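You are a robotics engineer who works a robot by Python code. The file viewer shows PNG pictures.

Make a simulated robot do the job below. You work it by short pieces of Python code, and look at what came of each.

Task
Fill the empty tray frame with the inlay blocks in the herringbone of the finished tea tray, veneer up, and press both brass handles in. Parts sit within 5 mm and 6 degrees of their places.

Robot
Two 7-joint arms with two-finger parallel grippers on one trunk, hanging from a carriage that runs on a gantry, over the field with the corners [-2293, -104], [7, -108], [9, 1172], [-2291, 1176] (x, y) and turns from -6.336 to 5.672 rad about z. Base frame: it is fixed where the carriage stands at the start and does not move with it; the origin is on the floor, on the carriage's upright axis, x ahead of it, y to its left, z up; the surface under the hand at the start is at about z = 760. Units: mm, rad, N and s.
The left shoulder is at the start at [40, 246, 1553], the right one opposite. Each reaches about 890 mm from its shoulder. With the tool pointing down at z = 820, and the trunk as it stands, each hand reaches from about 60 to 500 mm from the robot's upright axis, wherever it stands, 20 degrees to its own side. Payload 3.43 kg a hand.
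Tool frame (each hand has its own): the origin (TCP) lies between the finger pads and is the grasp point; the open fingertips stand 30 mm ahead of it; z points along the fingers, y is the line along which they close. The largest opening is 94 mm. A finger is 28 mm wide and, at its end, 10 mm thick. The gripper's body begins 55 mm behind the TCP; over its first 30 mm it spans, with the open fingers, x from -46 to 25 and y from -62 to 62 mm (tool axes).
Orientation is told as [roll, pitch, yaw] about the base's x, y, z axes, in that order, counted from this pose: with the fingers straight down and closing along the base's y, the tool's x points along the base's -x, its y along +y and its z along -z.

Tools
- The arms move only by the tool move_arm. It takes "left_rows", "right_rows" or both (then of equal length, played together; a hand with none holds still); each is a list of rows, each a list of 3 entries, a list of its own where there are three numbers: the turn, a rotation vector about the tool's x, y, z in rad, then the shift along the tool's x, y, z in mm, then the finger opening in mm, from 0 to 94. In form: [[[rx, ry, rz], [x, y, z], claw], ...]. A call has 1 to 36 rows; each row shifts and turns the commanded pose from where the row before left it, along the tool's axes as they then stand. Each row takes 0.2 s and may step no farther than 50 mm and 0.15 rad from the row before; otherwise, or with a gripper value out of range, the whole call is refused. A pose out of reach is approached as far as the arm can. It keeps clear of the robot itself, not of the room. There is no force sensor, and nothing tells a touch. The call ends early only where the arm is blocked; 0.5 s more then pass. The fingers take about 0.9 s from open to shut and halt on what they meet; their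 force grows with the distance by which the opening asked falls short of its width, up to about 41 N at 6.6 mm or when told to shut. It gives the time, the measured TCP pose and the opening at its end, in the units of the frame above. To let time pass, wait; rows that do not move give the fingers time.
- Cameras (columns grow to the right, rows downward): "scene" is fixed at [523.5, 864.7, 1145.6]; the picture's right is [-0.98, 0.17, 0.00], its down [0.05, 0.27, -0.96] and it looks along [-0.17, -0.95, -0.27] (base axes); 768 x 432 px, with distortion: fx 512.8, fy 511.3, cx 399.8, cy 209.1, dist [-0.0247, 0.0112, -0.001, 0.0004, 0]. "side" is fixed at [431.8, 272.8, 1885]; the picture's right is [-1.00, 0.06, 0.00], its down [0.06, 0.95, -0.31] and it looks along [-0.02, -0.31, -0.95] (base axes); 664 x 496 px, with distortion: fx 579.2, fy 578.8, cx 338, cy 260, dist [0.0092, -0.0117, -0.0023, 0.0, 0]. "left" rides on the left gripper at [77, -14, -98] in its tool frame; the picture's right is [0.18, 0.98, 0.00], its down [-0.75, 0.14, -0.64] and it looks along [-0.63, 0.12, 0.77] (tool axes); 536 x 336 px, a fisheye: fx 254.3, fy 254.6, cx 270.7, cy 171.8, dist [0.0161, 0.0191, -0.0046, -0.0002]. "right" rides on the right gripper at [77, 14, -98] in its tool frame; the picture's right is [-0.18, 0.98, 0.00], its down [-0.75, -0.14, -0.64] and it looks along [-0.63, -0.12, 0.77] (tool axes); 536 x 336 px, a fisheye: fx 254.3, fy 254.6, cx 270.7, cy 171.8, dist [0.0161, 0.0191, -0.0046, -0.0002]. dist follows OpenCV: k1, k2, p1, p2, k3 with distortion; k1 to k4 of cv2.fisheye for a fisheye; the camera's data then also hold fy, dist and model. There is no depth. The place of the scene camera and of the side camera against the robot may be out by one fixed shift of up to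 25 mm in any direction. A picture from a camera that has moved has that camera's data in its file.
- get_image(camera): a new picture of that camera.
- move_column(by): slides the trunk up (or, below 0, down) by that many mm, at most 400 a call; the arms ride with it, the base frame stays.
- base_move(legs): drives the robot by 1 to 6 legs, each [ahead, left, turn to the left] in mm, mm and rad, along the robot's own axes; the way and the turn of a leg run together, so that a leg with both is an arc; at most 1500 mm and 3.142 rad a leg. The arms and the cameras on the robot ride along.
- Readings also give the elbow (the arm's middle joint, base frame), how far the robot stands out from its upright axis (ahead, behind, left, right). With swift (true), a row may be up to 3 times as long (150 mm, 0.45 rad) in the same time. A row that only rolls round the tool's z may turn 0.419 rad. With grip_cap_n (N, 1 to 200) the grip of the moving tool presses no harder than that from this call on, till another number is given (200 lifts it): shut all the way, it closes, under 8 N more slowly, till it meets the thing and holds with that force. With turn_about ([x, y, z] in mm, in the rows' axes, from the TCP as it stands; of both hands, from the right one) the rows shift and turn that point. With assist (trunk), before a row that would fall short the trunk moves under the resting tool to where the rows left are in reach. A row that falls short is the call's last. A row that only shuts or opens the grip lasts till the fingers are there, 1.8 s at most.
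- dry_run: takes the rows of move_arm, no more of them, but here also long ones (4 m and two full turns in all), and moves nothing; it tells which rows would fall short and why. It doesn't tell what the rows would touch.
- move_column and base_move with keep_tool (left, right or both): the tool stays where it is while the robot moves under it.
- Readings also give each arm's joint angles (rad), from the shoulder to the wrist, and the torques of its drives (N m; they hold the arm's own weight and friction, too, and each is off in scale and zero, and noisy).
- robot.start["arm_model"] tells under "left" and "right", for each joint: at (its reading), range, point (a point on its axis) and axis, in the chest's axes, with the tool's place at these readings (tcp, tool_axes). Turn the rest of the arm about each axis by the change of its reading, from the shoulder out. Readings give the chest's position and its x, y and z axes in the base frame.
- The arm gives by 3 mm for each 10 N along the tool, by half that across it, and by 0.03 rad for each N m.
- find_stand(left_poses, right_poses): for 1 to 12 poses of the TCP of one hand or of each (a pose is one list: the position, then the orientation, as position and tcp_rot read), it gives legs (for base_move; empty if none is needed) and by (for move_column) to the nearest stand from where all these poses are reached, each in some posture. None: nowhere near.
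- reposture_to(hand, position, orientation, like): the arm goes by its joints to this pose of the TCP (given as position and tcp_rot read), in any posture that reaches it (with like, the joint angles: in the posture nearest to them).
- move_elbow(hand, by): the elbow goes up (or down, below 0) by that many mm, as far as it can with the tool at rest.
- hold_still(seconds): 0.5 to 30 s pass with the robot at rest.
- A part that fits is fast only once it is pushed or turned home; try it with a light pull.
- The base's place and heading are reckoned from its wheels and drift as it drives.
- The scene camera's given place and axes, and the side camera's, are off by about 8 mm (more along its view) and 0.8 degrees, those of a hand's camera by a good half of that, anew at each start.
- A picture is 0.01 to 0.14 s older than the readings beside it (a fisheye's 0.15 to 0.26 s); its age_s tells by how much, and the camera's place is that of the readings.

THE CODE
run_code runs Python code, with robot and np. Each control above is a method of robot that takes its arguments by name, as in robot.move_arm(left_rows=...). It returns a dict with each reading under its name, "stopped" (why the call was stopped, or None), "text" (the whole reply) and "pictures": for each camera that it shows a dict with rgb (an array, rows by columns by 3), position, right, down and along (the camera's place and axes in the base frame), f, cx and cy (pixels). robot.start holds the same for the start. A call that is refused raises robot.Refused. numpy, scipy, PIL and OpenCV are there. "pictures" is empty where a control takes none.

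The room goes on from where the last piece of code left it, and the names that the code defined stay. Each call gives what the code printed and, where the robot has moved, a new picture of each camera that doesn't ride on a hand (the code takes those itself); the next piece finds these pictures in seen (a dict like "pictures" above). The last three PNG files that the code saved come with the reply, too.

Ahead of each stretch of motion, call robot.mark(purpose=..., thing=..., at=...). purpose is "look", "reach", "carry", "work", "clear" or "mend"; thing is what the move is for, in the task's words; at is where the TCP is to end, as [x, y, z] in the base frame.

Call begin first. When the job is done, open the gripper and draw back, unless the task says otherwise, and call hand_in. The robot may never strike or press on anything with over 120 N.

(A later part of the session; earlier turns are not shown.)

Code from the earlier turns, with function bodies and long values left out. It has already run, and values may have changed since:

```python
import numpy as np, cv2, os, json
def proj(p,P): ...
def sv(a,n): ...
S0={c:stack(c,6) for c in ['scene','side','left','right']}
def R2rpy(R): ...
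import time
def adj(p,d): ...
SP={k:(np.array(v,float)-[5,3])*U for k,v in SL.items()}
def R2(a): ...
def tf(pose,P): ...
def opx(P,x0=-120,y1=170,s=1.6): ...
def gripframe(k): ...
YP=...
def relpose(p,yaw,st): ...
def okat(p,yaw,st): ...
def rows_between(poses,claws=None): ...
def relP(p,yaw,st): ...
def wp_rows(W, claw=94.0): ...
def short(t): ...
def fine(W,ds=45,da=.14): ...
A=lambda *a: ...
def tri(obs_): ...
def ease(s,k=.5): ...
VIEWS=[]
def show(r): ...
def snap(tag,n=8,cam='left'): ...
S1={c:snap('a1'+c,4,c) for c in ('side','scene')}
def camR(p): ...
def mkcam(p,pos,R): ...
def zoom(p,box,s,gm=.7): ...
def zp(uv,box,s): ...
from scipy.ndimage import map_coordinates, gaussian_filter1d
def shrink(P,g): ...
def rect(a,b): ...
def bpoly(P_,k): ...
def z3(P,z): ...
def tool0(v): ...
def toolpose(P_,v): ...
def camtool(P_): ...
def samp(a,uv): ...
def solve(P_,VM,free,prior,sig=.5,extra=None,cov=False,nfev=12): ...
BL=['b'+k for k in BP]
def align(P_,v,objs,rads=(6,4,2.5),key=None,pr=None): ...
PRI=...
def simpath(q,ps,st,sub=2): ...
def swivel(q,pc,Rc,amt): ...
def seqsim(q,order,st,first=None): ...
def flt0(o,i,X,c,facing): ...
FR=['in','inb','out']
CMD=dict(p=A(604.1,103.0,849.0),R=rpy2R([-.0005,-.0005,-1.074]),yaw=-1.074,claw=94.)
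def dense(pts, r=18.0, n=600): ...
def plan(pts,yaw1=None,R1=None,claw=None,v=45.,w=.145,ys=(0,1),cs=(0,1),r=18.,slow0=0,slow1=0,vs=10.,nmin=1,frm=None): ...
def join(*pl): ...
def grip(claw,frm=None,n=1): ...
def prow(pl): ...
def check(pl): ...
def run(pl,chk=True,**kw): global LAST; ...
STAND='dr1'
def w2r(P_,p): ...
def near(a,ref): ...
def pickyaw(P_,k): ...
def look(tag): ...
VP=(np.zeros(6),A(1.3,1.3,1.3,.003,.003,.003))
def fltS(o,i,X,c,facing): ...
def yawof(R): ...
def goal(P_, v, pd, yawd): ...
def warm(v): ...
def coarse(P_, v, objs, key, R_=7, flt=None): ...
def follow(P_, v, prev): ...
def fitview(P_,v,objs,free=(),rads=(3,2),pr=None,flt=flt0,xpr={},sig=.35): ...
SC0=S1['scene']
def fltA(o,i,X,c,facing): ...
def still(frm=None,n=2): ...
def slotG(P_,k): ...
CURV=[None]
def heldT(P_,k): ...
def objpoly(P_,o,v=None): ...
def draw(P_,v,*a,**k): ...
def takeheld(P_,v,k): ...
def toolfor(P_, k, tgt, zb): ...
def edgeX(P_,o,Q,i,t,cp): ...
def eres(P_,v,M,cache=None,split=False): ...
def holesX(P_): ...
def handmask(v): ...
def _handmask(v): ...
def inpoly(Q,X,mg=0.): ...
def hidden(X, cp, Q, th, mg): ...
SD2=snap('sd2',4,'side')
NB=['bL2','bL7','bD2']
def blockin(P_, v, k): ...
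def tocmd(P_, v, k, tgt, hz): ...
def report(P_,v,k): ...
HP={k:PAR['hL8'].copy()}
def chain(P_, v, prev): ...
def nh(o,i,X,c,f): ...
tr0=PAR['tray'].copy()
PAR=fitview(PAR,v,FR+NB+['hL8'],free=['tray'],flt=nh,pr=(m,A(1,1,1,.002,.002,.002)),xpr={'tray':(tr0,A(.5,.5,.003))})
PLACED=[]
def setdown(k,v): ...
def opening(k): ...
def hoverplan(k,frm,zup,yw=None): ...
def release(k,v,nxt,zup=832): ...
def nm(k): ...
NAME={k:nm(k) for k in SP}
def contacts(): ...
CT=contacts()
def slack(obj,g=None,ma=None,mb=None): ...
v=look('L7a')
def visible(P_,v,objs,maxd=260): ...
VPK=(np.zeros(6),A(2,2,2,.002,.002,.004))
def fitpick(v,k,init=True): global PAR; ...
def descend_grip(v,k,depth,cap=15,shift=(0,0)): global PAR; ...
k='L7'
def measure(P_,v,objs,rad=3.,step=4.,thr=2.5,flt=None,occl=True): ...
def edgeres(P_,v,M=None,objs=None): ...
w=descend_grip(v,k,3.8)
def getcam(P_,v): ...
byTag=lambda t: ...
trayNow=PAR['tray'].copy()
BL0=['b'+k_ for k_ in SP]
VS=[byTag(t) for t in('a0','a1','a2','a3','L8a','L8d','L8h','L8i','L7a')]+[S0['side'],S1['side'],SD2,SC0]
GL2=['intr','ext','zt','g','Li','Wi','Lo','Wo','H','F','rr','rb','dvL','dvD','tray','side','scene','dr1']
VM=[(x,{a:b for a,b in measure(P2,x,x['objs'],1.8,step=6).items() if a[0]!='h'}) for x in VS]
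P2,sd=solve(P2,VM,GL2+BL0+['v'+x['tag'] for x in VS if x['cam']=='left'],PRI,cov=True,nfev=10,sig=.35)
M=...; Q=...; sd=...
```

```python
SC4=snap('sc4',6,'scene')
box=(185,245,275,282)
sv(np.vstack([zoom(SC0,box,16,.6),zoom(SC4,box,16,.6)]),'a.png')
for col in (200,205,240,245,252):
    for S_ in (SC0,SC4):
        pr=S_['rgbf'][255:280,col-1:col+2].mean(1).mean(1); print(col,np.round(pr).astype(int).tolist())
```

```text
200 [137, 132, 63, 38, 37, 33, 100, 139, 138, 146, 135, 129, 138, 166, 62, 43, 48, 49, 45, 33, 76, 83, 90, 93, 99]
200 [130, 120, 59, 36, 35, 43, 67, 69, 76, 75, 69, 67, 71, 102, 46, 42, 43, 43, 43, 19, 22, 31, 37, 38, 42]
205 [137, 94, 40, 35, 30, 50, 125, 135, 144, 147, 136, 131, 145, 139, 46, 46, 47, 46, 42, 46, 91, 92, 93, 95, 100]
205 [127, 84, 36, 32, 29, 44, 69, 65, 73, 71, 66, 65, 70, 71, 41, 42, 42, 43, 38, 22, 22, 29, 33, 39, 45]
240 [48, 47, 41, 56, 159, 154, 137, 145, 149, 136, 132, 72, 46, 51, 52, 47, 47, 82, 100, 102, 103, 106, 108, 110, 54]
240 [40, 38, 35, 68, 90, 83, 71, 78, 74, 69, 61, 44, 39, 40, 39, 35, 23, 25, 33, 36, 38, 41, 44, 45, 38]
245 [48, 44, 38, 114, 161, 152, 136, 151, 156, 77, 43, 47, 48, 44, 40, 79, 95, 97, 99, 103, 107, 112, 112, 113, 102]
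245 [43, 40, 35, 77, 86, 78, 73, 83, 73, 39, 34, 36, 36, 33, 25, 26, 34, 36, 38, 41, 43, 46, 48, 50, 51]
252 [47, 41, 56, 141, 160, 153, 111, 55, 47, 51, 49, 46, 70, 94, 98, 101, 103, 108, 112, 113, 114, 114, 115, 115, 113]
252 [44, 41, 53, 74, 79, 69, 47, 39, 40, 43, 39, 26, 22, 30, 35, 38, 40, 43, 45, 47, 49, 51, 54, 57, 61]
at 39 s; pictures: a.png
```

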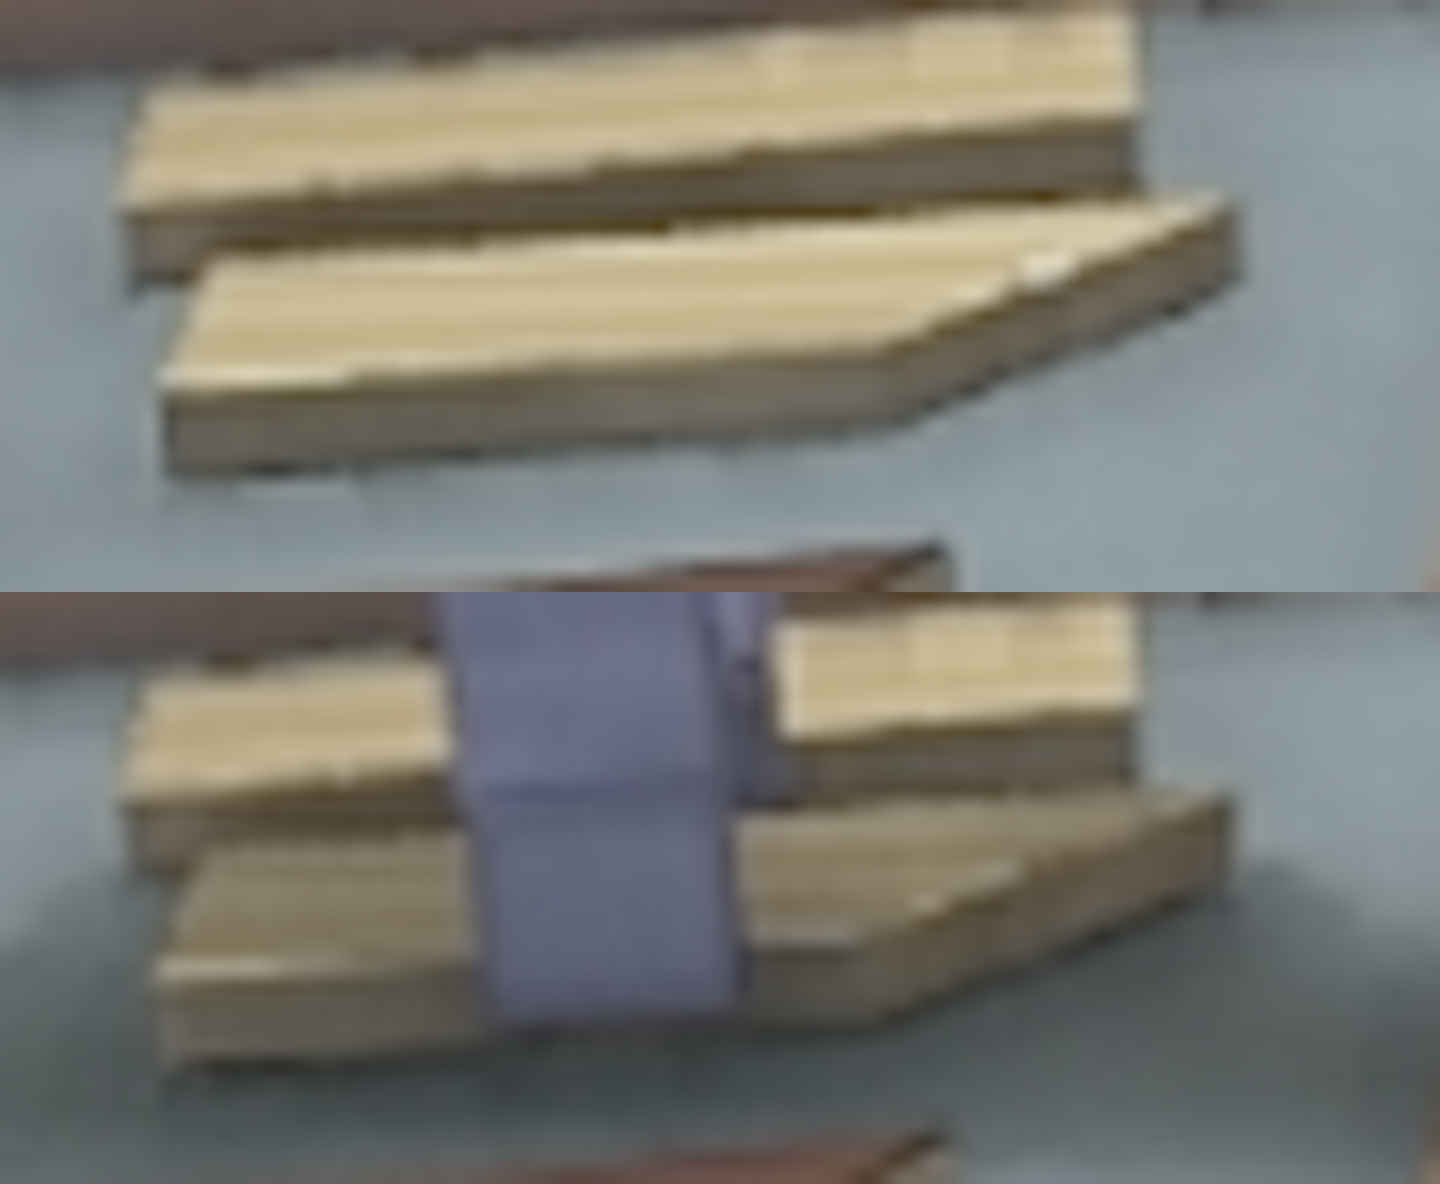

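```python
for k_ in P2:
    if k_ not in('hL7',): PAR[k_]=P2[k_]
PAR['pL8']=np.r_[slotG(PAR,'L8')+[.5,-.25],0]; PRI['pL8']=(PAR['pL8'].copy(),A(.3,.3,.005))
def finheld(w,k):
    global PAR
    takeheld(PAR,w,k); h0=PAR['h'+k].copy()
    for rad in(2.5,1.5):
        M=measure(PAR,w,['h'+k],rad); PAR=solve(PAR,[(w,M)],['h'+k],{'h'+k:(h0,A(1,1,.25,.003,.005,.02))},sig=.5)
    HP[k]=PAR['h'+k].copy(); print('held',HP[k].round(3),'depth',round(30-HP[k][2],2)); edgeres(PAR,w,M)
m=chain(PAR,w,byTag('L7a'))
PAR=fitview(PAR,w,w['objs'],free=['bL7'],flt=None,rads=(3,1.5),pr=(m,A(1,1,1,.002,.002,.003)),xpr={'bL7':(PAR['bL7'].copy(),A(2,2,.05))}); finheld(w,'L7')
SD3=snap('sd3',4,'side'); SD3['occ']=[[(140,205),(240,205),(400,248),(440,210),(520,120),(664,60),(664,340),(470,285),(415,322),(350,322),(340,296),(230,258),(225,292),(140,292)]]
M3=measure(PAR,SD3,FR,2,step=3); M2=measure(PAR,SD2,FR,2,step=3)
for S_,M in((SD2,M2),(SD3,M3)): print(solve(PAR,[(S_,M)],['tray'],{})['tray'])
PAR['tray']=solve(PAR,[(SD3,M3)],['tray'],{})['tray']
def carryplan(k,off,hz=15.5,zup=838,via=None):
    tgt=np.r_[slotG(PAR,k)+off,0]; pd,yd=toolfor(PAR,k,tgt,PAR['zt'][0]+PAR['F'][0]+hz); yd=near(yd,np.radians(YP[k][1])); tp=w2r(PAR,pd); yw=yd-PAR[STAND][2]
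    pl=plan([np.r_[CMD['p'][:2],zup]]+[np.r_[x,zup] for x in (via or [])]+[np.r_[tp[:2],zup],tp],yw,ys=(.07,.94),slow0=5,slow1=5,r=20); return join(pl,still(pl['end'],3)),tp
def carry(k,off,**kw):
    pl,tp=carryplan(k,off,**kw); t=check(pl)
    if 'every row' not in t: print(t); return None
    robot.mark(purpose='carry',thing=NAME[k],at=[float(x) for x in tp-[0,0,11]])
    run(pl,chk=False); return look(k+'h')
v=carry('L7',[-.5,.5])
if v: sv(draw(PAR,v,FR+['pL8','hL7'],gm=.6),'a.png')
```

```text
held L7 [-1.54  0.17 24.9 ] depth 5.1
held [-1.545  0.061 24.389  0.    -0.008  0.002] depth 5.61
   hL7 [(0, 24, 's', 0.01), (1, 14, 's', 0.17), (2, 15, 's', -0.02), (3, 30, 'F', 0.03)]
[411.8539138  -32.21220566  -0.02156672]
[411.73558936 -32.5987591   -0.02571544]
rows 23 t 43.8 cmd [517.2 -68.4 823. ] -136.5 err [ 0.3  0.5 -1.5] [ 0.003  0.003 -0.002] w 38.2 q [-0.073, -0.213, 0.925, 1.845, -0.841, -1.667, -1.302] chest z 1355.5
at 44 s; pictures: scene, side, a.png
```

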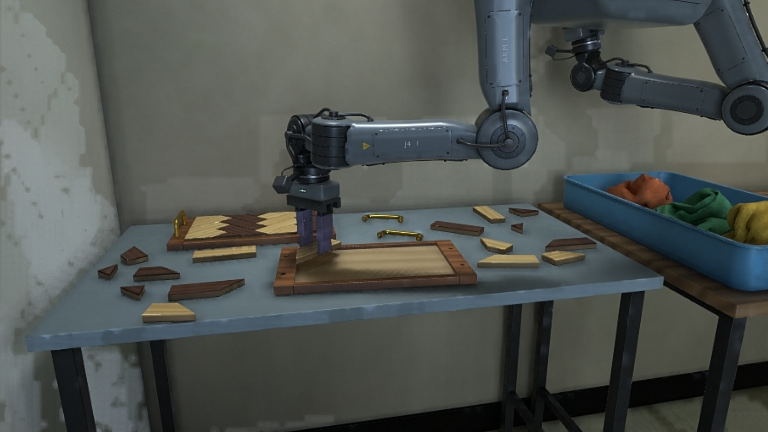

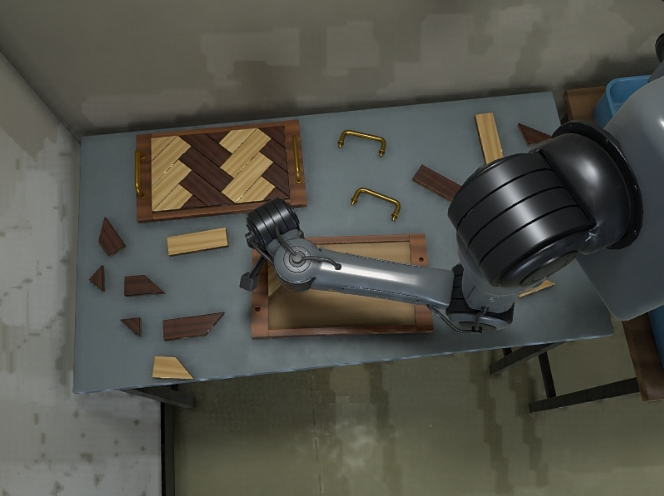

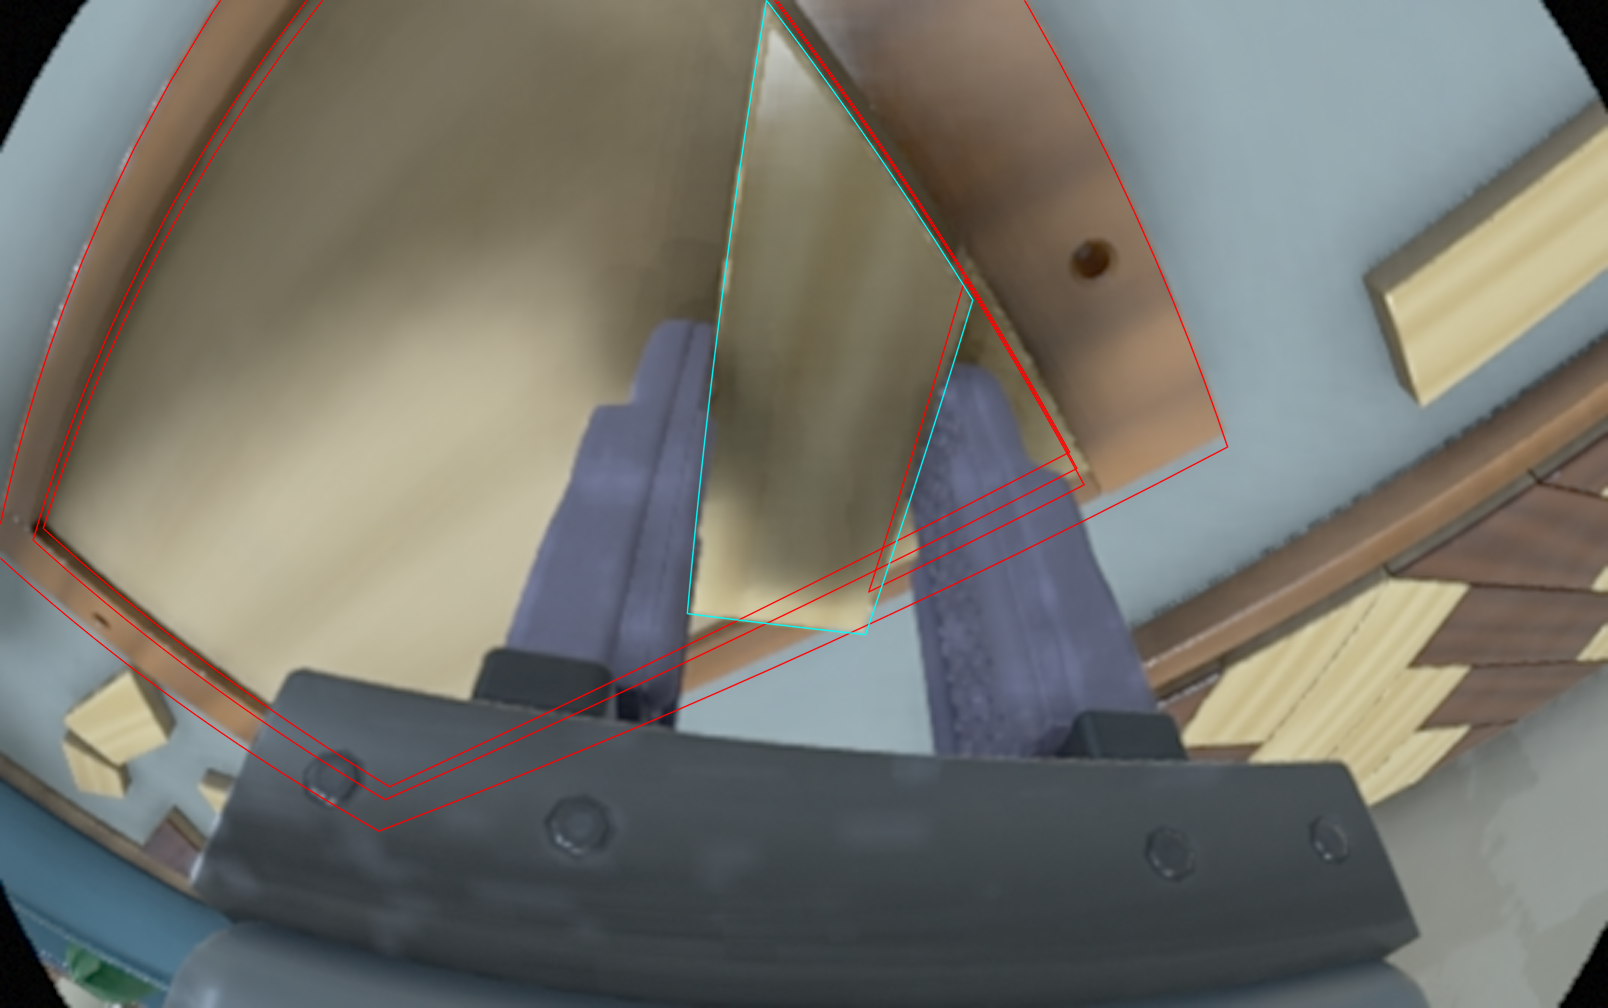

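```python
VPT=(np.zeros(6),A(2.5,2.5,2,.003,.003,.006))
def PL(): return ['p'+x for x in PLACED]
def fittray(v,k,prev=None,rads=(6,4,2.5,1.5),freeP=True):
    global PAR
    key='v'+v['tag']; pr=VPT
    if prev is not None: m=chain(PAR,v,prev); pr=(m,A(1.2,1.2,1.,.002,.002,.004)); rads=rads[-3:]
    ob=FR+visible(PAR,v,PL())+(['h'+k] if k else []); v['objs']=ob
    PAR=fitview(PAR,v,ob,flt=nh,rads=rads,pr=pr)
    fp=[o for o in ob if o[0]=='p' and o in v['M']]
    if fp and freeP: PAR=fitview(PAR,v,ob,free=fp,flt=nh,rads=(2,1.5),pr=pr,xpr={o:(PAR[o].copy(),A(.3,.3,.005)) for o in fp})
    print(v['tag'],'sd',v['sd'][key].round(4).tolist()); edgeres(PAR,v)
    print('   placed',{o:np.r_[PAR[o][:2]-slotG(PAR,o[1:]),np.degrees(PAR[o][2])].round(2).tolist() for o in fp})
    if k: report(PAR,v,k); print('   gaps',gaps(PAR,k,blockin(PAR,v,k)[0]))
def gaps(P_,k,b):
    Q=tf(b,bpoly(P_,k)); out={}
    for nm_,d,sg,lim in(('+a',0,1,P_['Li'][0]),('-a',0,-1,P_['Li'][0]),('+b',1,1,P_['Wi'][0]),('-b',1,-1,P_['Wi'][0])):
        x=np.sort(lim-sg*Q[:,d]); x=x[x<8]
        if len(x): out[nm_]=x.round(2).tolist()
    sc=P_['sc'][0]; g_=P_['g'][0]
    for a_,b_,n,p0,p1 in CT:
        if k not in(a_,b_): continue
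        o=b_ if a_==k else a_; n=n if a_==k else -n
        if o not in PLACED: continue
        X=np.array([p0,p1])*sc; out[o]=((tf(P_['p'+o],X-slotG(P_,o))-tf(b,X-slotG(P_,k)))@n+2*g_).round(2).tolist()
    return out
k='L7'; fittray(v,k); sv(draw(PAR,v,v['objs'],v['M'],gm=.6),'a.png')
```

```text
L7h sd [0.0783, 0.1962, 0.1184, 0.0017, 0.0008, 0.0007]
   inb [(0, 2, 's', -0.04), (2, 50, 's', -0.04), (3, 23, 's', -0.34)]
   out [(0, 20, 's', -0.08), (1, 45, 's', -0.02), (2, 56, 's', 0.12), (3, 22, 's', 0.76)]
   pL8 [(0, 1, 's', 0.1), (1, 17, 'F', 0.08)]
   placed {'pL8': [1.65, -0.34, -0.49]}
L7 off slot [-0.65 -0.82] deg -0.11 h 14.52 tilt [0.0085 0.0028] | tool-cmd [ 0.   -1.32 -0.98]
   gaps {'+a': [1.04, 1.14], '-b': [-0.43], 'L8': [1.79, 2.31]}
at 44 s; pictures: a.png
```

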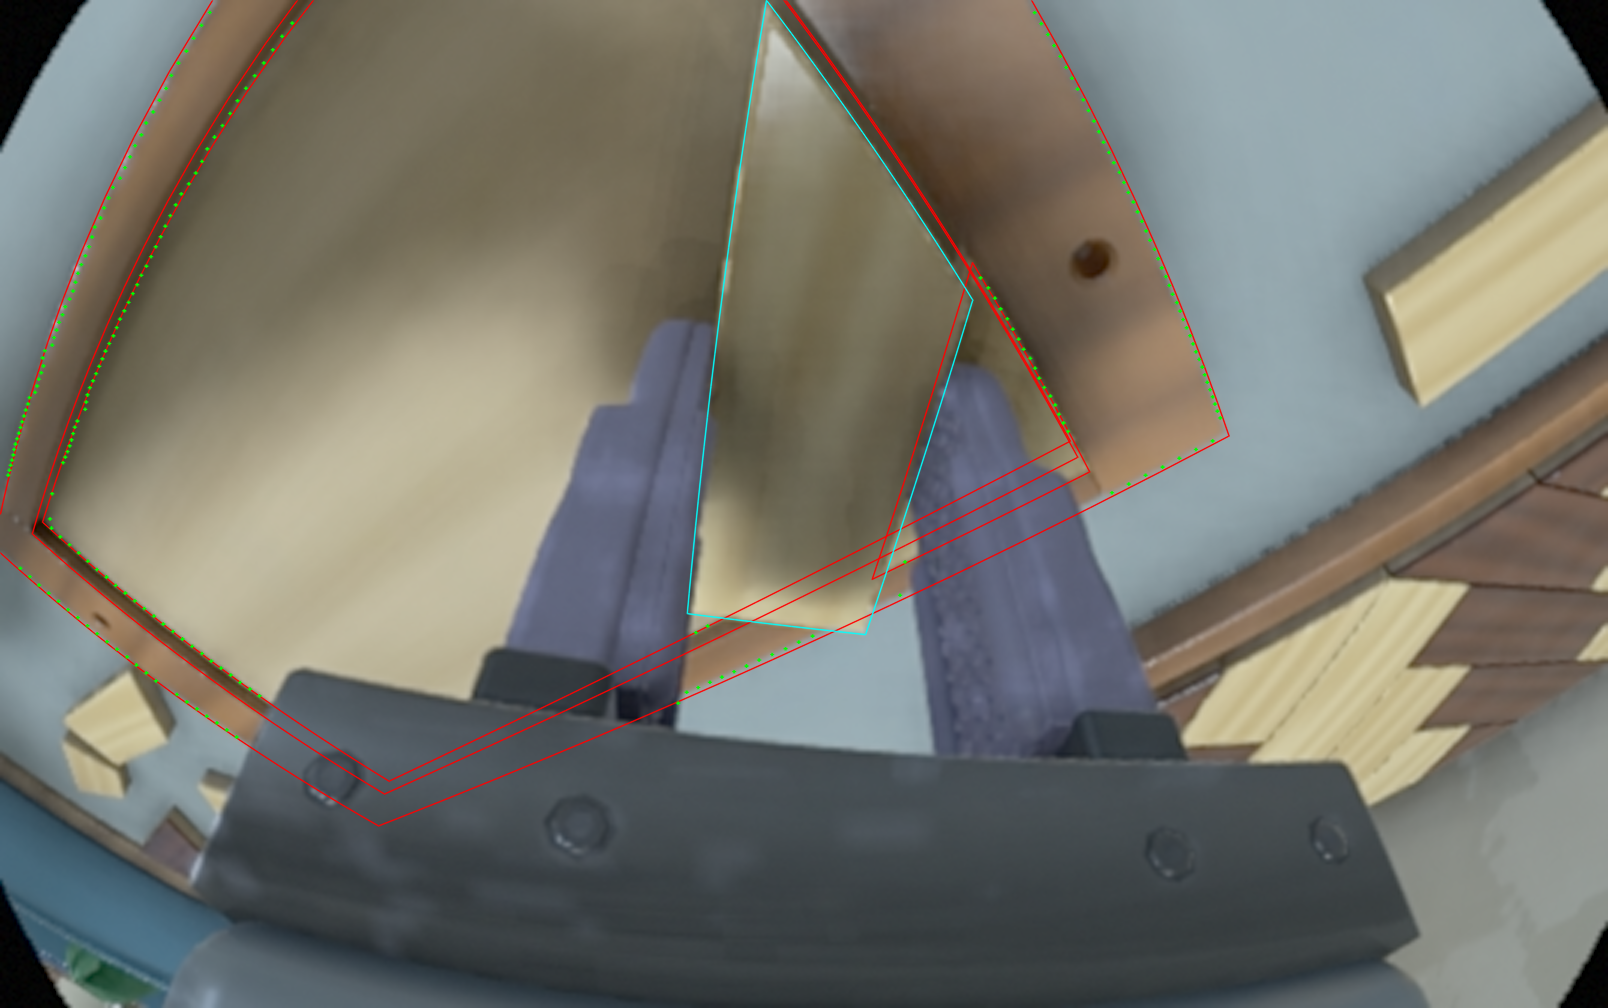

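```python
sv(zoom(v,(240,0,430,190),6,.55),'a.png'); sv(zoom(v,(0,60,130,260),6,.55),'b.png'); sv(zoom(byTag('L8a'),(0,140,100,280),8,.6),'c.png')
```

```text
at 44 s; pictures: a.png, b.png, c.png
```

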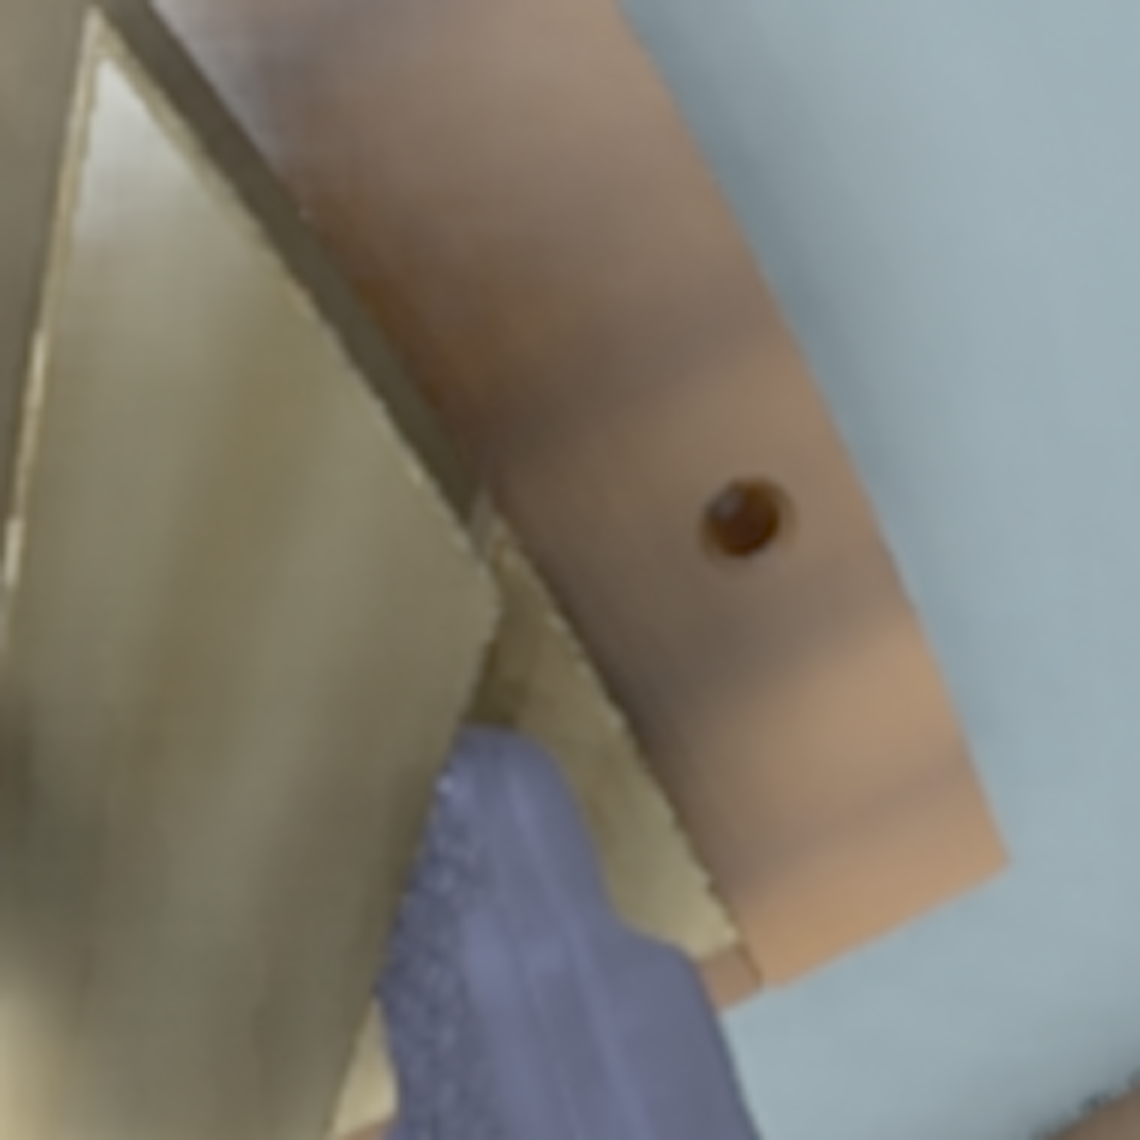

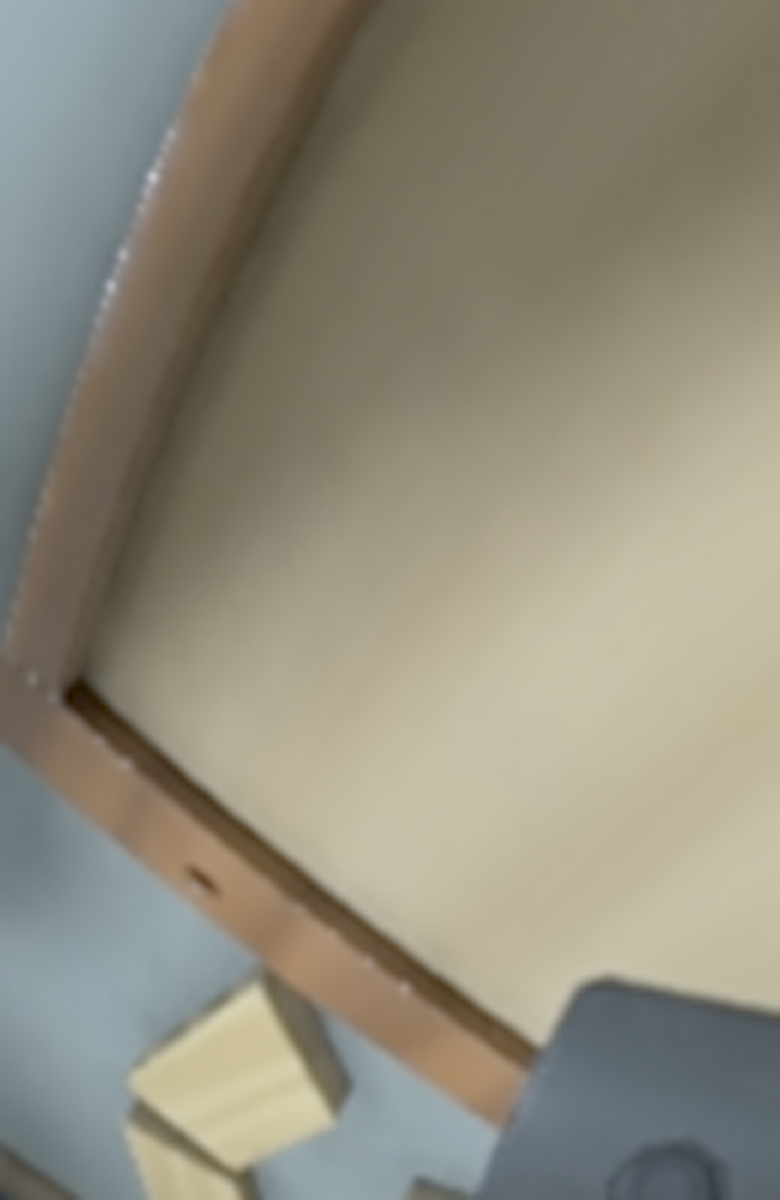

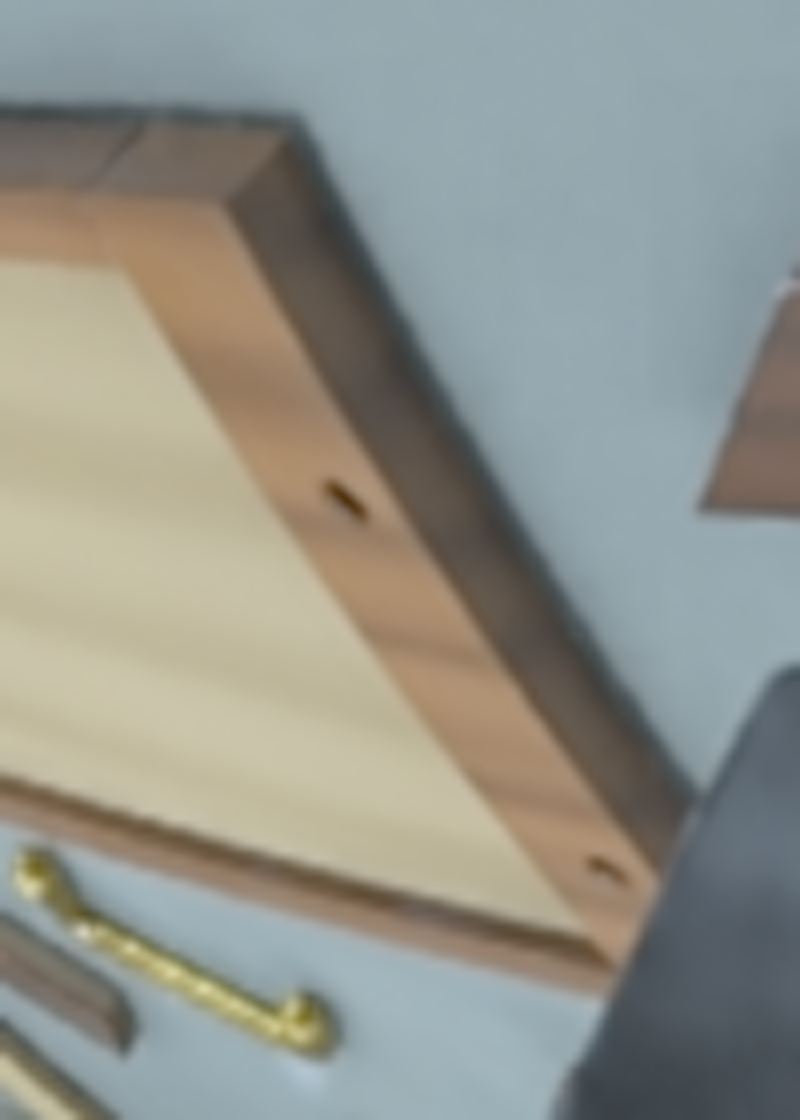

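```python
PAR.update(rr=A(1.5),re=A(.3),Lb=PAR['Li'].copy(),Wb=PAR['Wi'].copy()); PRI.update(rr=(1.5,.7),re=(.3,.3),Lb=(140.5,2),Wb=(84,2),F=(10,.3),H=(16,.3))
_op2=objpoly
def objpoly(P_,o,v=None):
    if o=='inb': return z3(tf(P_['tray'],rect(P_['Lb'][0],P_['Wb'][0])),P_['zt'][0]+P_['F'][0])
    return _op2(P_,o,v)
def edgeX(P_,o,Q,i,t,cp):
    a=Q[i]; b=Q[(i+1)%len(Q)]; X=a+(b-a)*t[:,None]
    if o in('inb','outb') or o[0] in 'BH': return X
    e=(b-a)/np.linalg.norm(b-a,axis=1)[:,None]; no=np.stack([e[:,1],-e[:,0],0*t],1); d=cp-X
    f=(d*no).sum(1); h=d[:,2]; nr=np.hypot(f,h)
    if o in('in','out'): r=np.where((i%2==0)&((o=='in')|(np.abs(t-.5)<.403)),P_['rr'][0],P_['re'][0])
    else: r=P_['rb'][0]
    sil=X+no*(r*(h/nr-1))[:,None]+A(0,0,1)*(r*(-f/nr-1))[:,None]
    if o in('in','out'): return np.where((f>0)[:,None],X,sil)
    return np.where((f>0)[:,None],X-A(0,0,P_['dv'+o[1]][0]),sil)
def measure(P_,v,objs,rad=3.,step=4.,thr=2.5,flt=None,occl=True):
    CURV[0]=v; c=getcam(P_,v); cp=c['position']; D=handmask(v); h,w=D.shape; M={}; offs=np.arange(-rad-2.5,rad+2.51,.25)
    PQ={o:objpoly(P_,o) for o in objs if o!='holes'}
    OC={o:Q for o,Q in PQ.items() if o[0] in 'ph'}
    if 'in' in objs or 'out' in objs or any(o[0]=='p' for o in objs): OC['out']=objpoly(P_,'out')
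    for o,Q in PQ.items():
        out=[]
        for i in range(len(Q)):
            a,b=Q[i],Q[(i+1)%len(Q)]; L=np.linalg.norm(b-a); e=(b-a)/L; no=np.array([e[1],-e[0],0]); facing=no@(cp-a); hh=cp[2]-a[2]
            if (o[0] in 'BH' or o=='outb') and facing<=0: continue
            if o=='inb' and facing>=-.25*hh: continue
            if o in('in','out') and facing>2 and not(i%2==1 and v['cam']=='left' and facing>(.5 if o=='in' else .2)*hh): continue
            lp=np.linalg.norm(np.diff(proj(c,np.linspace(a,b,6)),axis=0),axis=1).sum(); n=int(np.clip(lp/step,2,120)); mg=min(.25,max(4/L,3/max(lp,1)))
            t=np.linspace(mg,1-mg,n); X=edgeX(P_,o,Q,np.full(n,i),t,cp); uv=proj(c,X); tg=proj(c,X+e*.5)-uv; tg/=np.linalg.norm(tg,axis=1)[:,None]
            nn=np.stack([tg[:,1],-tg[:,0]],1); dn=((proj(c,X+no*.5)-uv)*nn).sum(1); nn*=np.sign(dn)[:,None]; pxmm=np.abs(dn)*2
            ok=(uv[:,0]>3)&(uv[:,0]<w-4)&(uv[:,1]>3)&(uv[:,1]<h-4)&((X-cp)@c['along']>5)
            ok[ok]=D[np.round(uv[ok,1]).astype(int),np.round(uv[ok,0]).astype(int)]>rad*.5+1.5
            if o[0] in 'bph' and facing>0 and o[1]=='D':
                ok&=np.abs(((proj(c,X-[0,0,10])-uv)*nn).sum(1))>3.5
            if o=='in' and facing>2: ok&=np.abs(((proj(c,X-[0,0,6])-uv)*nn).sum(1))>3
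            seam=np.zeros(n,bool)
            if occl and ok.any():
                for o2,Q2 in OC.items():
                    if o2==o or (o2=='out' and o[0]!='b'): continue
                    if o[0]=='p' and o2[0]=='p': seam|=inpoly(Q2,X+no*3,0.); continue
                    ok&=~hidden(X,cp,Q2,12,2.5 if (o2[0]=='h' or o in('in','inb')) else -.5)
                    if o in('in','inb') and o2[0]=='p': ok&=~inpoly(Q2,X,4.)
            ok&=~seam
            if flt is not None and ok.any(): ok&=flt(o,i,X,c,facing)
            for j in np.where(ok)[0]:
                G=uv[j]+offs[:,None,None]*nn[j]+np.array([-1.5,-.5,.5,1.5])[None,:,None]*tg[j]
                pr=samp(v['rgbf'],G).mean(1); gr=gaussian_filter1d(pr,2.,axis=0,order=1,mode='nearest')*4
                s_=np.linalg.norm(gr,axis=1)
                if o[0]=='b' and o[1]=='L': s_=s_*((gr@A(1,.3,-.6))<0)
                elif o[0] in'ph' and o[1]=='L': s_=s_*(gr.sum(1)<0)
                elif o[0] in'bph' and o[1]=='D': s_=s_*((gr@A(-.2,.8,.5))>0)
                elif o=='inb' or (o in('in','out') and facing>2): s_=s_*(gr.sum(1)<0)
                elif o=='in': s_=s_*((gr@A(-.7,1,.1))>0)
                elif o=='out': s_=s_*((gr@A(-1,.3,1))>0)
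                sw=s_*np.exp(-.5*(offs/(rad*1.2))**2); sw[np.abs(offs)>rad]=-1; m=int(np.argmax(sw))
                while 0<m<len(offs)-1 and max(s_[m-1],s_[m+1])>s_[m]: m+=1 if s_[m+1]>s_[m-1] else -1
                if s_[m]<thr or abs(offs[m])>rad+.5 or min(s_[m-1],s_[m+1])<=0: continue
                dd=.5*(s_[m-1]-s_[m+1])/(s_[m-1]-2*s_[m]+s_[m+1]-1e-9)
                out.append((i,t[j],uv[j]+nn[j]*(offs[m]+dd*.25),nn[j],facing>0,pxmm[j],s_[m]))
        if out: M[o]={kk:np.array([x[q] for x in out]) for q,kk in enumerate(('i','t','uv','n','fac','k','s'))}
    return M
_eres=eres
def eres(P_,v,M,cache=None,split=False):
    if v.get('trk'): P_=dict(P_); P_['tray']=P_[v['trk']]; cache=None
    return _eres(P_,v,M,cache,split)
PAR['tray0']=P2['tray'].copy() if abs(P2['tray'][0]-412.05)<.1 else None; print(PAR['tray0'])
old=[byTag(t) for t in('a0','a1','a2','a3','L8a','L8d','L8h','L8i')]+[S0['side'],S1['side'],SD2,SC0]
for x in old: x['trk']='tray0'
byTag('L8r')['objs']=FR+NB+['pL8']; byTag('L8r')['rd']['left_gripper_width']=52.
new=[byTag('L8r'),byTag('L7a'),v,SD3]; SD3['objs']=FR+['bL5','bD8','bD9','bD3','bD2','bD1','bD7','bL6','bL4']
byTag('L7a')['objs']=byTag('L7a')['objs']+['out']; v['objs']=FR+['pL8','hL7','bL2']
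PRI['vL8r']=VP; PRI['vL7h']=VP; PRI['pL8']=(np.r_[slotG(PAR,'L8')+[.7,-.4],0],A(1,1,.005))
def meas2(P_,x,rad,step=5):
    Q=dict(P_)
    if x.get('trk'): Q['tray']=P_[x['trk']]
    return {a:b for a,b in measure(Q,x,x['objs'],rad,step=step).items() if a[0]!='h'}
PAR=fitview(PAR,new[0],new[0]['objs'],flt=None,rads=(4,2.5))
VS=old+new; GL2=['intr','ext','zt','g','Li','Wi','Lb','Wb','Lo','Wo','H','F','rr','re','rb','dvL','dvD','tray','tray0','side','scene','dr1','pL8']
t0=time.time()
for rad in(2.2,1.6):
    VM=[(x,meas2(PAR,x,rad)) for x in VS]
    PAR,sd=solve(PAR,VM,GL2+BL0+['v'+x['tag'] for x in VS if x['cam']=='left'],PRI,cov=True,nfev=7,sig=.35)
    print(time.time()-t0,[round(float(np.median(np.abs(eres(PAR,x,M)))),2) for x,M in VM])
for k_ in GL2+['v'+x['tag'] for x in VS if x['cam']=='left']: print(k_,PAR[k_].round(4),sd[k_].round(3))
print(PAR['pL8'][:2]-slotG(PAR,'L8'))
for i in (3,6,7,12,14): print(VS[i]['tag']); edgeres(PAR,VS[i],VM[i][1])
report(PAR,v,'L7'); print(gaps(PAR,'L7',blockin(PAR,v,'L7')[0]))
```

```text
[412.05274622 -31.60118401  -0.0248745 ]
71.43056321144104 [0.09, 0.1, 0.09, 0.08, 0.11, 0.14, 0.11, 0.1, 0.08, 0.08, 0.09, 0.13, 0.14, 0.16, 0.14, 0.1]
125.11210513114929 [0.1, 0.08, 0.09, 0.08, 0.11, 0.14, 0.11, 0.11, 0.09, 0.08, 0.09, 0.13, 0.14, 0.16, 0.14, 0.11]
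intr [ 0.4748  0.8323  0.6598  0.6167 -0.0034] [0.433 0.254 0.566 0.297 0.001]
ext [-4.485   0.2457 10.7535 -0.0095 -0.0019  0.0056] [0.193 0.191 0.2   0.002 0.002 0.002]
zt [761.5786] [0.589]
g [0.3646] [0.039]
Li [140.7587] [0.268]
Wi [84.55] [0.174]
Lb [140.9209] [0.23]
Wb [83.8189] [0.161]
Lo [173.4527] [0.253]
Wo [98.8146] [0.195]
H [15.8989] [0.117]
F [9.8108] [0.112]
rr [2.132] [0.296]
re [0.5618] [0.214]
rb [1.0603] [0.211]
dvL [1.0074] [0.109]
dvD [2.5418] [0.1]
tray [412.316  -32.1113  -0.022 ] [1.216 1.118 0.003]
tray0 [412.5193 -31.6711  -0.0265] [1.211 1.099 0.003]
side [  1.0534   4.8244 -18.1618   0.0027  -0.0024   0.0001] [2.002 2.318 1.609 0.002 0.001 0.003]
scene [ -1.2678   1.0379 -23.1263  -0.0097   0.0066  -0.004 ] [2.637 1.492 0.792 0.001 0.    0.003]
dr1 [ 0.0507 -0.595  -0.0009] [1.187 1.19  0.002]
pL8 [127.9234 -70.1907   0.0003] [0.214 0.177 0.002]
va0 [-0.921   0.1776  0.3733  0.0018  0.0012 -0.0005] [0.987 1.011 0.715 0.002 0.002 0.002]
va1 [ 0.3471  0.201  -0.7421  0.0011 -0.0009  0.    ] [0.963 1.006 0.556 0.001 0.001 0.002]
va2 [-0.3913  0.3931  0.2192 -0.0005 -0.0011 -0.0088] [0.686 0.76  0.539 0.001 0.001 0.001]
va3 [ 0.2185 -2.0544  2.4765  0.0028 -0.0015  0.0009] [0.599 0.547 0.524 0.002 0.001 0.001]
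vL8a [-0.9826 -0.8314  4.9075 -0.0029  0.0017  0.0025] [0.71  0.75  0.487 0.002 0.001 0.001]
vL8d [-0.8453 -1.1422 -1.5233 -0.0001  0.0004  0.0005] [0.703 0.741 0.482 0.001 0.001 0.001]
vL8h [ 0.1816  1.5405  0.012  -0.0008 -0.0011  0.0016] [0.589 0.591 0.466 0.001 0.001 0.001]
vL8i [ 0.2838  1.4342 -0.2723 -0.0016 -0.0006  0.0011] [0.591 0.584 0.47  0.001 0.001 0.001]
vL8r [ 1.3133  0.9863  0.5673 -0.0008 -0.0002  0.0025] [0.593 0.584 0.47  0.001 0.001 0.001]
vL7a [ 0.4524 -0.2628 -0.0636 -0.     -0.001   0.0009] [0.539 0.525 0.463 0.001 0.002 0.001]
vL7h [-1.1659 -0.8713  0.8452  0.0003  0.0011  0.0024] [0.62  0.591 0.455 0.002 0.001 0.001]
[ 1.66238018 -0.04566913]
a3
   bL8 [(0, 3, 'F', -0.01), (2, 3, 's', 1.34)]
   bL7 [(2, 5, 'F', -0.61), (3, 6, 'F', -0.18)]
   bL5 [(3, 3, 'F', -0.04)]
   bD9 [(0, 3, 'F', 0.03)]
   bD8 [(0, 20, 's', -0.14), (1, 6, 's', -0.13), (2, 11, 'F', -0.04), (3, 11, 'F', 0.23)]
   in [(0, 24, 's', -0.03)]
   inb [(0, 14, 's', 0.05)]
   out [(0, 14, 's', 0.03), (1, 13, 's', -0.02)]
L8h
   in [(2, 17, 's', -0.04)]
   inb [(1, 1, 's', 0.06), (2, 29, 's', 0.13)]
   out [(1, 20, 's', -0.01), (2, 28, 's', -0.17)]
   bL2 [(0, 10, 'F', 0.07), (1, 15, 's', -0.09), (2, 5, 's', 0.71), (3, 10, 's', -0.14)]
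   bD2 [(0, 7, 's', 0.01), (1, 4, 's', -0.12), (2, 3, 'F', -0.44), (3, 9, 'F', 0.13)]
L8i
   in [(2, 23, 's', -0.12)]
   inb [(1, 3, 's', 0.06), (2, 28, 's', 0.09)]
   out [(1, 15, 's', -0.05), (2, 26, 's', -0.22)]
   bL2 [(0, 10, 'F', 0.07), (1, 14, 's', -0.09), (2, 5, 's', 0.74), (3, 8, 's', -0.03)]
   bD2 [(0, 7, 's', 0.17), (1, 4, 's', -0.32), (2, 3, 'F', -0.38), (3, 9, 'F', 0.12)]
L8r
   in [(2, 21, 's', -0.33)]
   inb [(1, 6, 's', 0.14), (2, 25, 's', -0.05)]
   out [(1, 18, 's', -0.01), (2, 24, 's', 0.15)]
   bL2 [(0, 11, 'F', 0.15), (1, 15, 's', -0.07), (2, 4, 's', 0.61), (3, 3, 's', -0.09)]
   bD2 [(0, 7, 's', 0.19), (1, 4, 's', -0.29), (2, 3, 'F', -0.1), (3, 9, 'F', 0.02)]
   pL8 [(0, 21, 'F', 0.05), (1, 16, 's', 0.03), (2, 24, 's', 0.06)]
L7h
   in [(3, 19, 'F', -0.05)]
   inb [(0, 2, 's', 0.43), (2, 41, 's', 0.03), (3, 18, 's', -0.54)]
   out [(0, 15, 's', 0.05), (1, 35, 's', -0.01), (2, 44, 's', 0.17), (3, 19, 's', 0.36)]
   pL8 [(1, 13, 'F', 0.1)]
   bL2 [(0, 7, 'F', 0.13), (1, 13, 's', -0.06), (3, 14, 'F', -0.03)]
L7 off slot [-0.65 -1.07] deg -0.03 h 14.2 tilt [0.0074 0.0004] | tool-cmd [ 0.02 -0.39 -1.  ]
{'+a': [1.45, 1.48], '-b': [-0.17], 'L8': [1.67, 1.61]}
at 44 s; pictures: none, as the robot has not moved
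```

```python
def tortho(P_,v,a0,a1,b0,b1,h,s=10,gm=.55,lines=True,tray=None):
    tr=P_[v.get('trk','tray')] if tray is None else tray
    xs=a0+(np.arange(int((a1-a0)*s))+.5)/s; ys=b1-(np.arange(int((b1-b0)*s))+.5)/s; X,Y=np.meshgrid(xs,ys)
    W_=tf(tr,np.stack([X,Y],-1)); uv=proj(getcam(P_,v),np.concatenate([W_,np.full(X.shape+(1,),P_['zt'][0]+h)],-1)).astype(np.float32)
    o=cv2.remap(v['rgbf'],uv[...,0],uv[...,1],cv2.INTER_CUBIC); return o,xs,ys
def g8(o,gm=.55): return np.ascontiguousarray((255*(np.clip(o,0,255)/255)**gm).astype(np.uint8))
def prof(P_,v,a0,a1,b0,b1,h,axis):
    o,xs,ys=tortho(P_,v,a0,a1,b0,b1,h,10); pr=o.mean(0) if axis==0 else o.mean(1); c_=xs if axis==0 else ys
    gr=np.linalg.norm(gaussian_filter1d(pr,2,axis=0,order=1),axis=1)*10
    return [(round(float(c_[i]),2),round(float(gr[i]),1)) for i in range(2,len(gr)-2) if gr[i]>=gr[i-1] and gr[i]>gr[i+1] and gr[i]>3]
Hh=PAR['H'][0]; Ht=PAR['F'][0]+12
print('cam in tray',R2(-PAR['tray'][2])@(getcam(PAR,v)['position'][:2]-PAR['tray'][:2]))
print('inner',prof(PAR,v,134,146,0,20,Hh,0),prof(PAR,v,134,146,-25,-10,Hh,0),'outer',prof(PAR,v,168,178,-20,20,Hh,0),prof(PAR,v,168,178,-90,-50,Hh,0),'L8',prof(PAR,v,136,146,-75,-45,Ht,0))
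r_=byTag('L8r'); print('L8r L8',prof(PAR,r_,136,146,-70,-40,Ht,0),'wall',prof(PAR,r_,134,146,-22,-12,Hh,0),'outer',prof(PAR,r_,168,178,-30,20,Hh,0))
print('L8r b: rim',prof(PAR,r_,20,70,-90,-78,Hh,1),'L8',prof(PAR,r_,95,125,-90,-78,Ht,1))
for t in('a0','a1','a2'): print(t,'inner',prof(PAR,byTag(t),132,148,-10,60,Hh,0),'outer',prof(PAR,byTag(t),166,182,-10,60,Hh,0))
sv(np.hstack([g8(tortho(PAR,v,110,185,-105,25,Hh,8)[0]),g8(tortho(PAR,r_,70,185,-105,25,Hh,8)[0])]),'a.png')
```

```text
cam in tray [146.07119188  25.2157254 ]
inner [(134.85, 4.5), (136.15, 70.9), (137.85, 72.4), (140.55, 3.6), (141.65, 57.7), (142.95, 7.5)] [(136.55, 10.4), (137.85, 76.0), (139.25, 3.1), (141.25, 6.9), (142.95, 4.0), (145.15, 6.5)] outer [(173.35, 14.3), (177.15, 3.0)] [(173.35, 39.4), (177.55, 4.5)] L8 [(136.55, 4.1), (139.15, 4.3), (141.65, 47.9), (143.15, 9.2), (143.85, 8.8), (145.65, 6.2)]
L8r L8 [(141.35, 45.4), (142.95, 3.3), (145.55, 5.3)] wall [(138.45, 48.8), (141.45, 21.7)] outer [(173.15, 38.2)]
L8r b: rim [(-80.75, 4.2), (-82.25, 9.4), (-84.55, 10.3), (-85.45, 25.6), (-87.05, 5.0)] L8 [(-84.35, 60.8), (-87.55, 18.4), (-89.55, 4.9)]
a0 inner [(133.55, 3.7), (139.35, 27.1), (142.05, 21.0)] outer [(173.35, 11.8)]
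a1 inner [(134.15, 3.9), (140.35, 8.8), (143.35, 4.8)] outer [(173.35, 11.0)]
a2 inner [(140.55, 8.2), (143.05, 3.2)] outer [(173.45, 11.6)]
at 44 s; pictures: a.png
```

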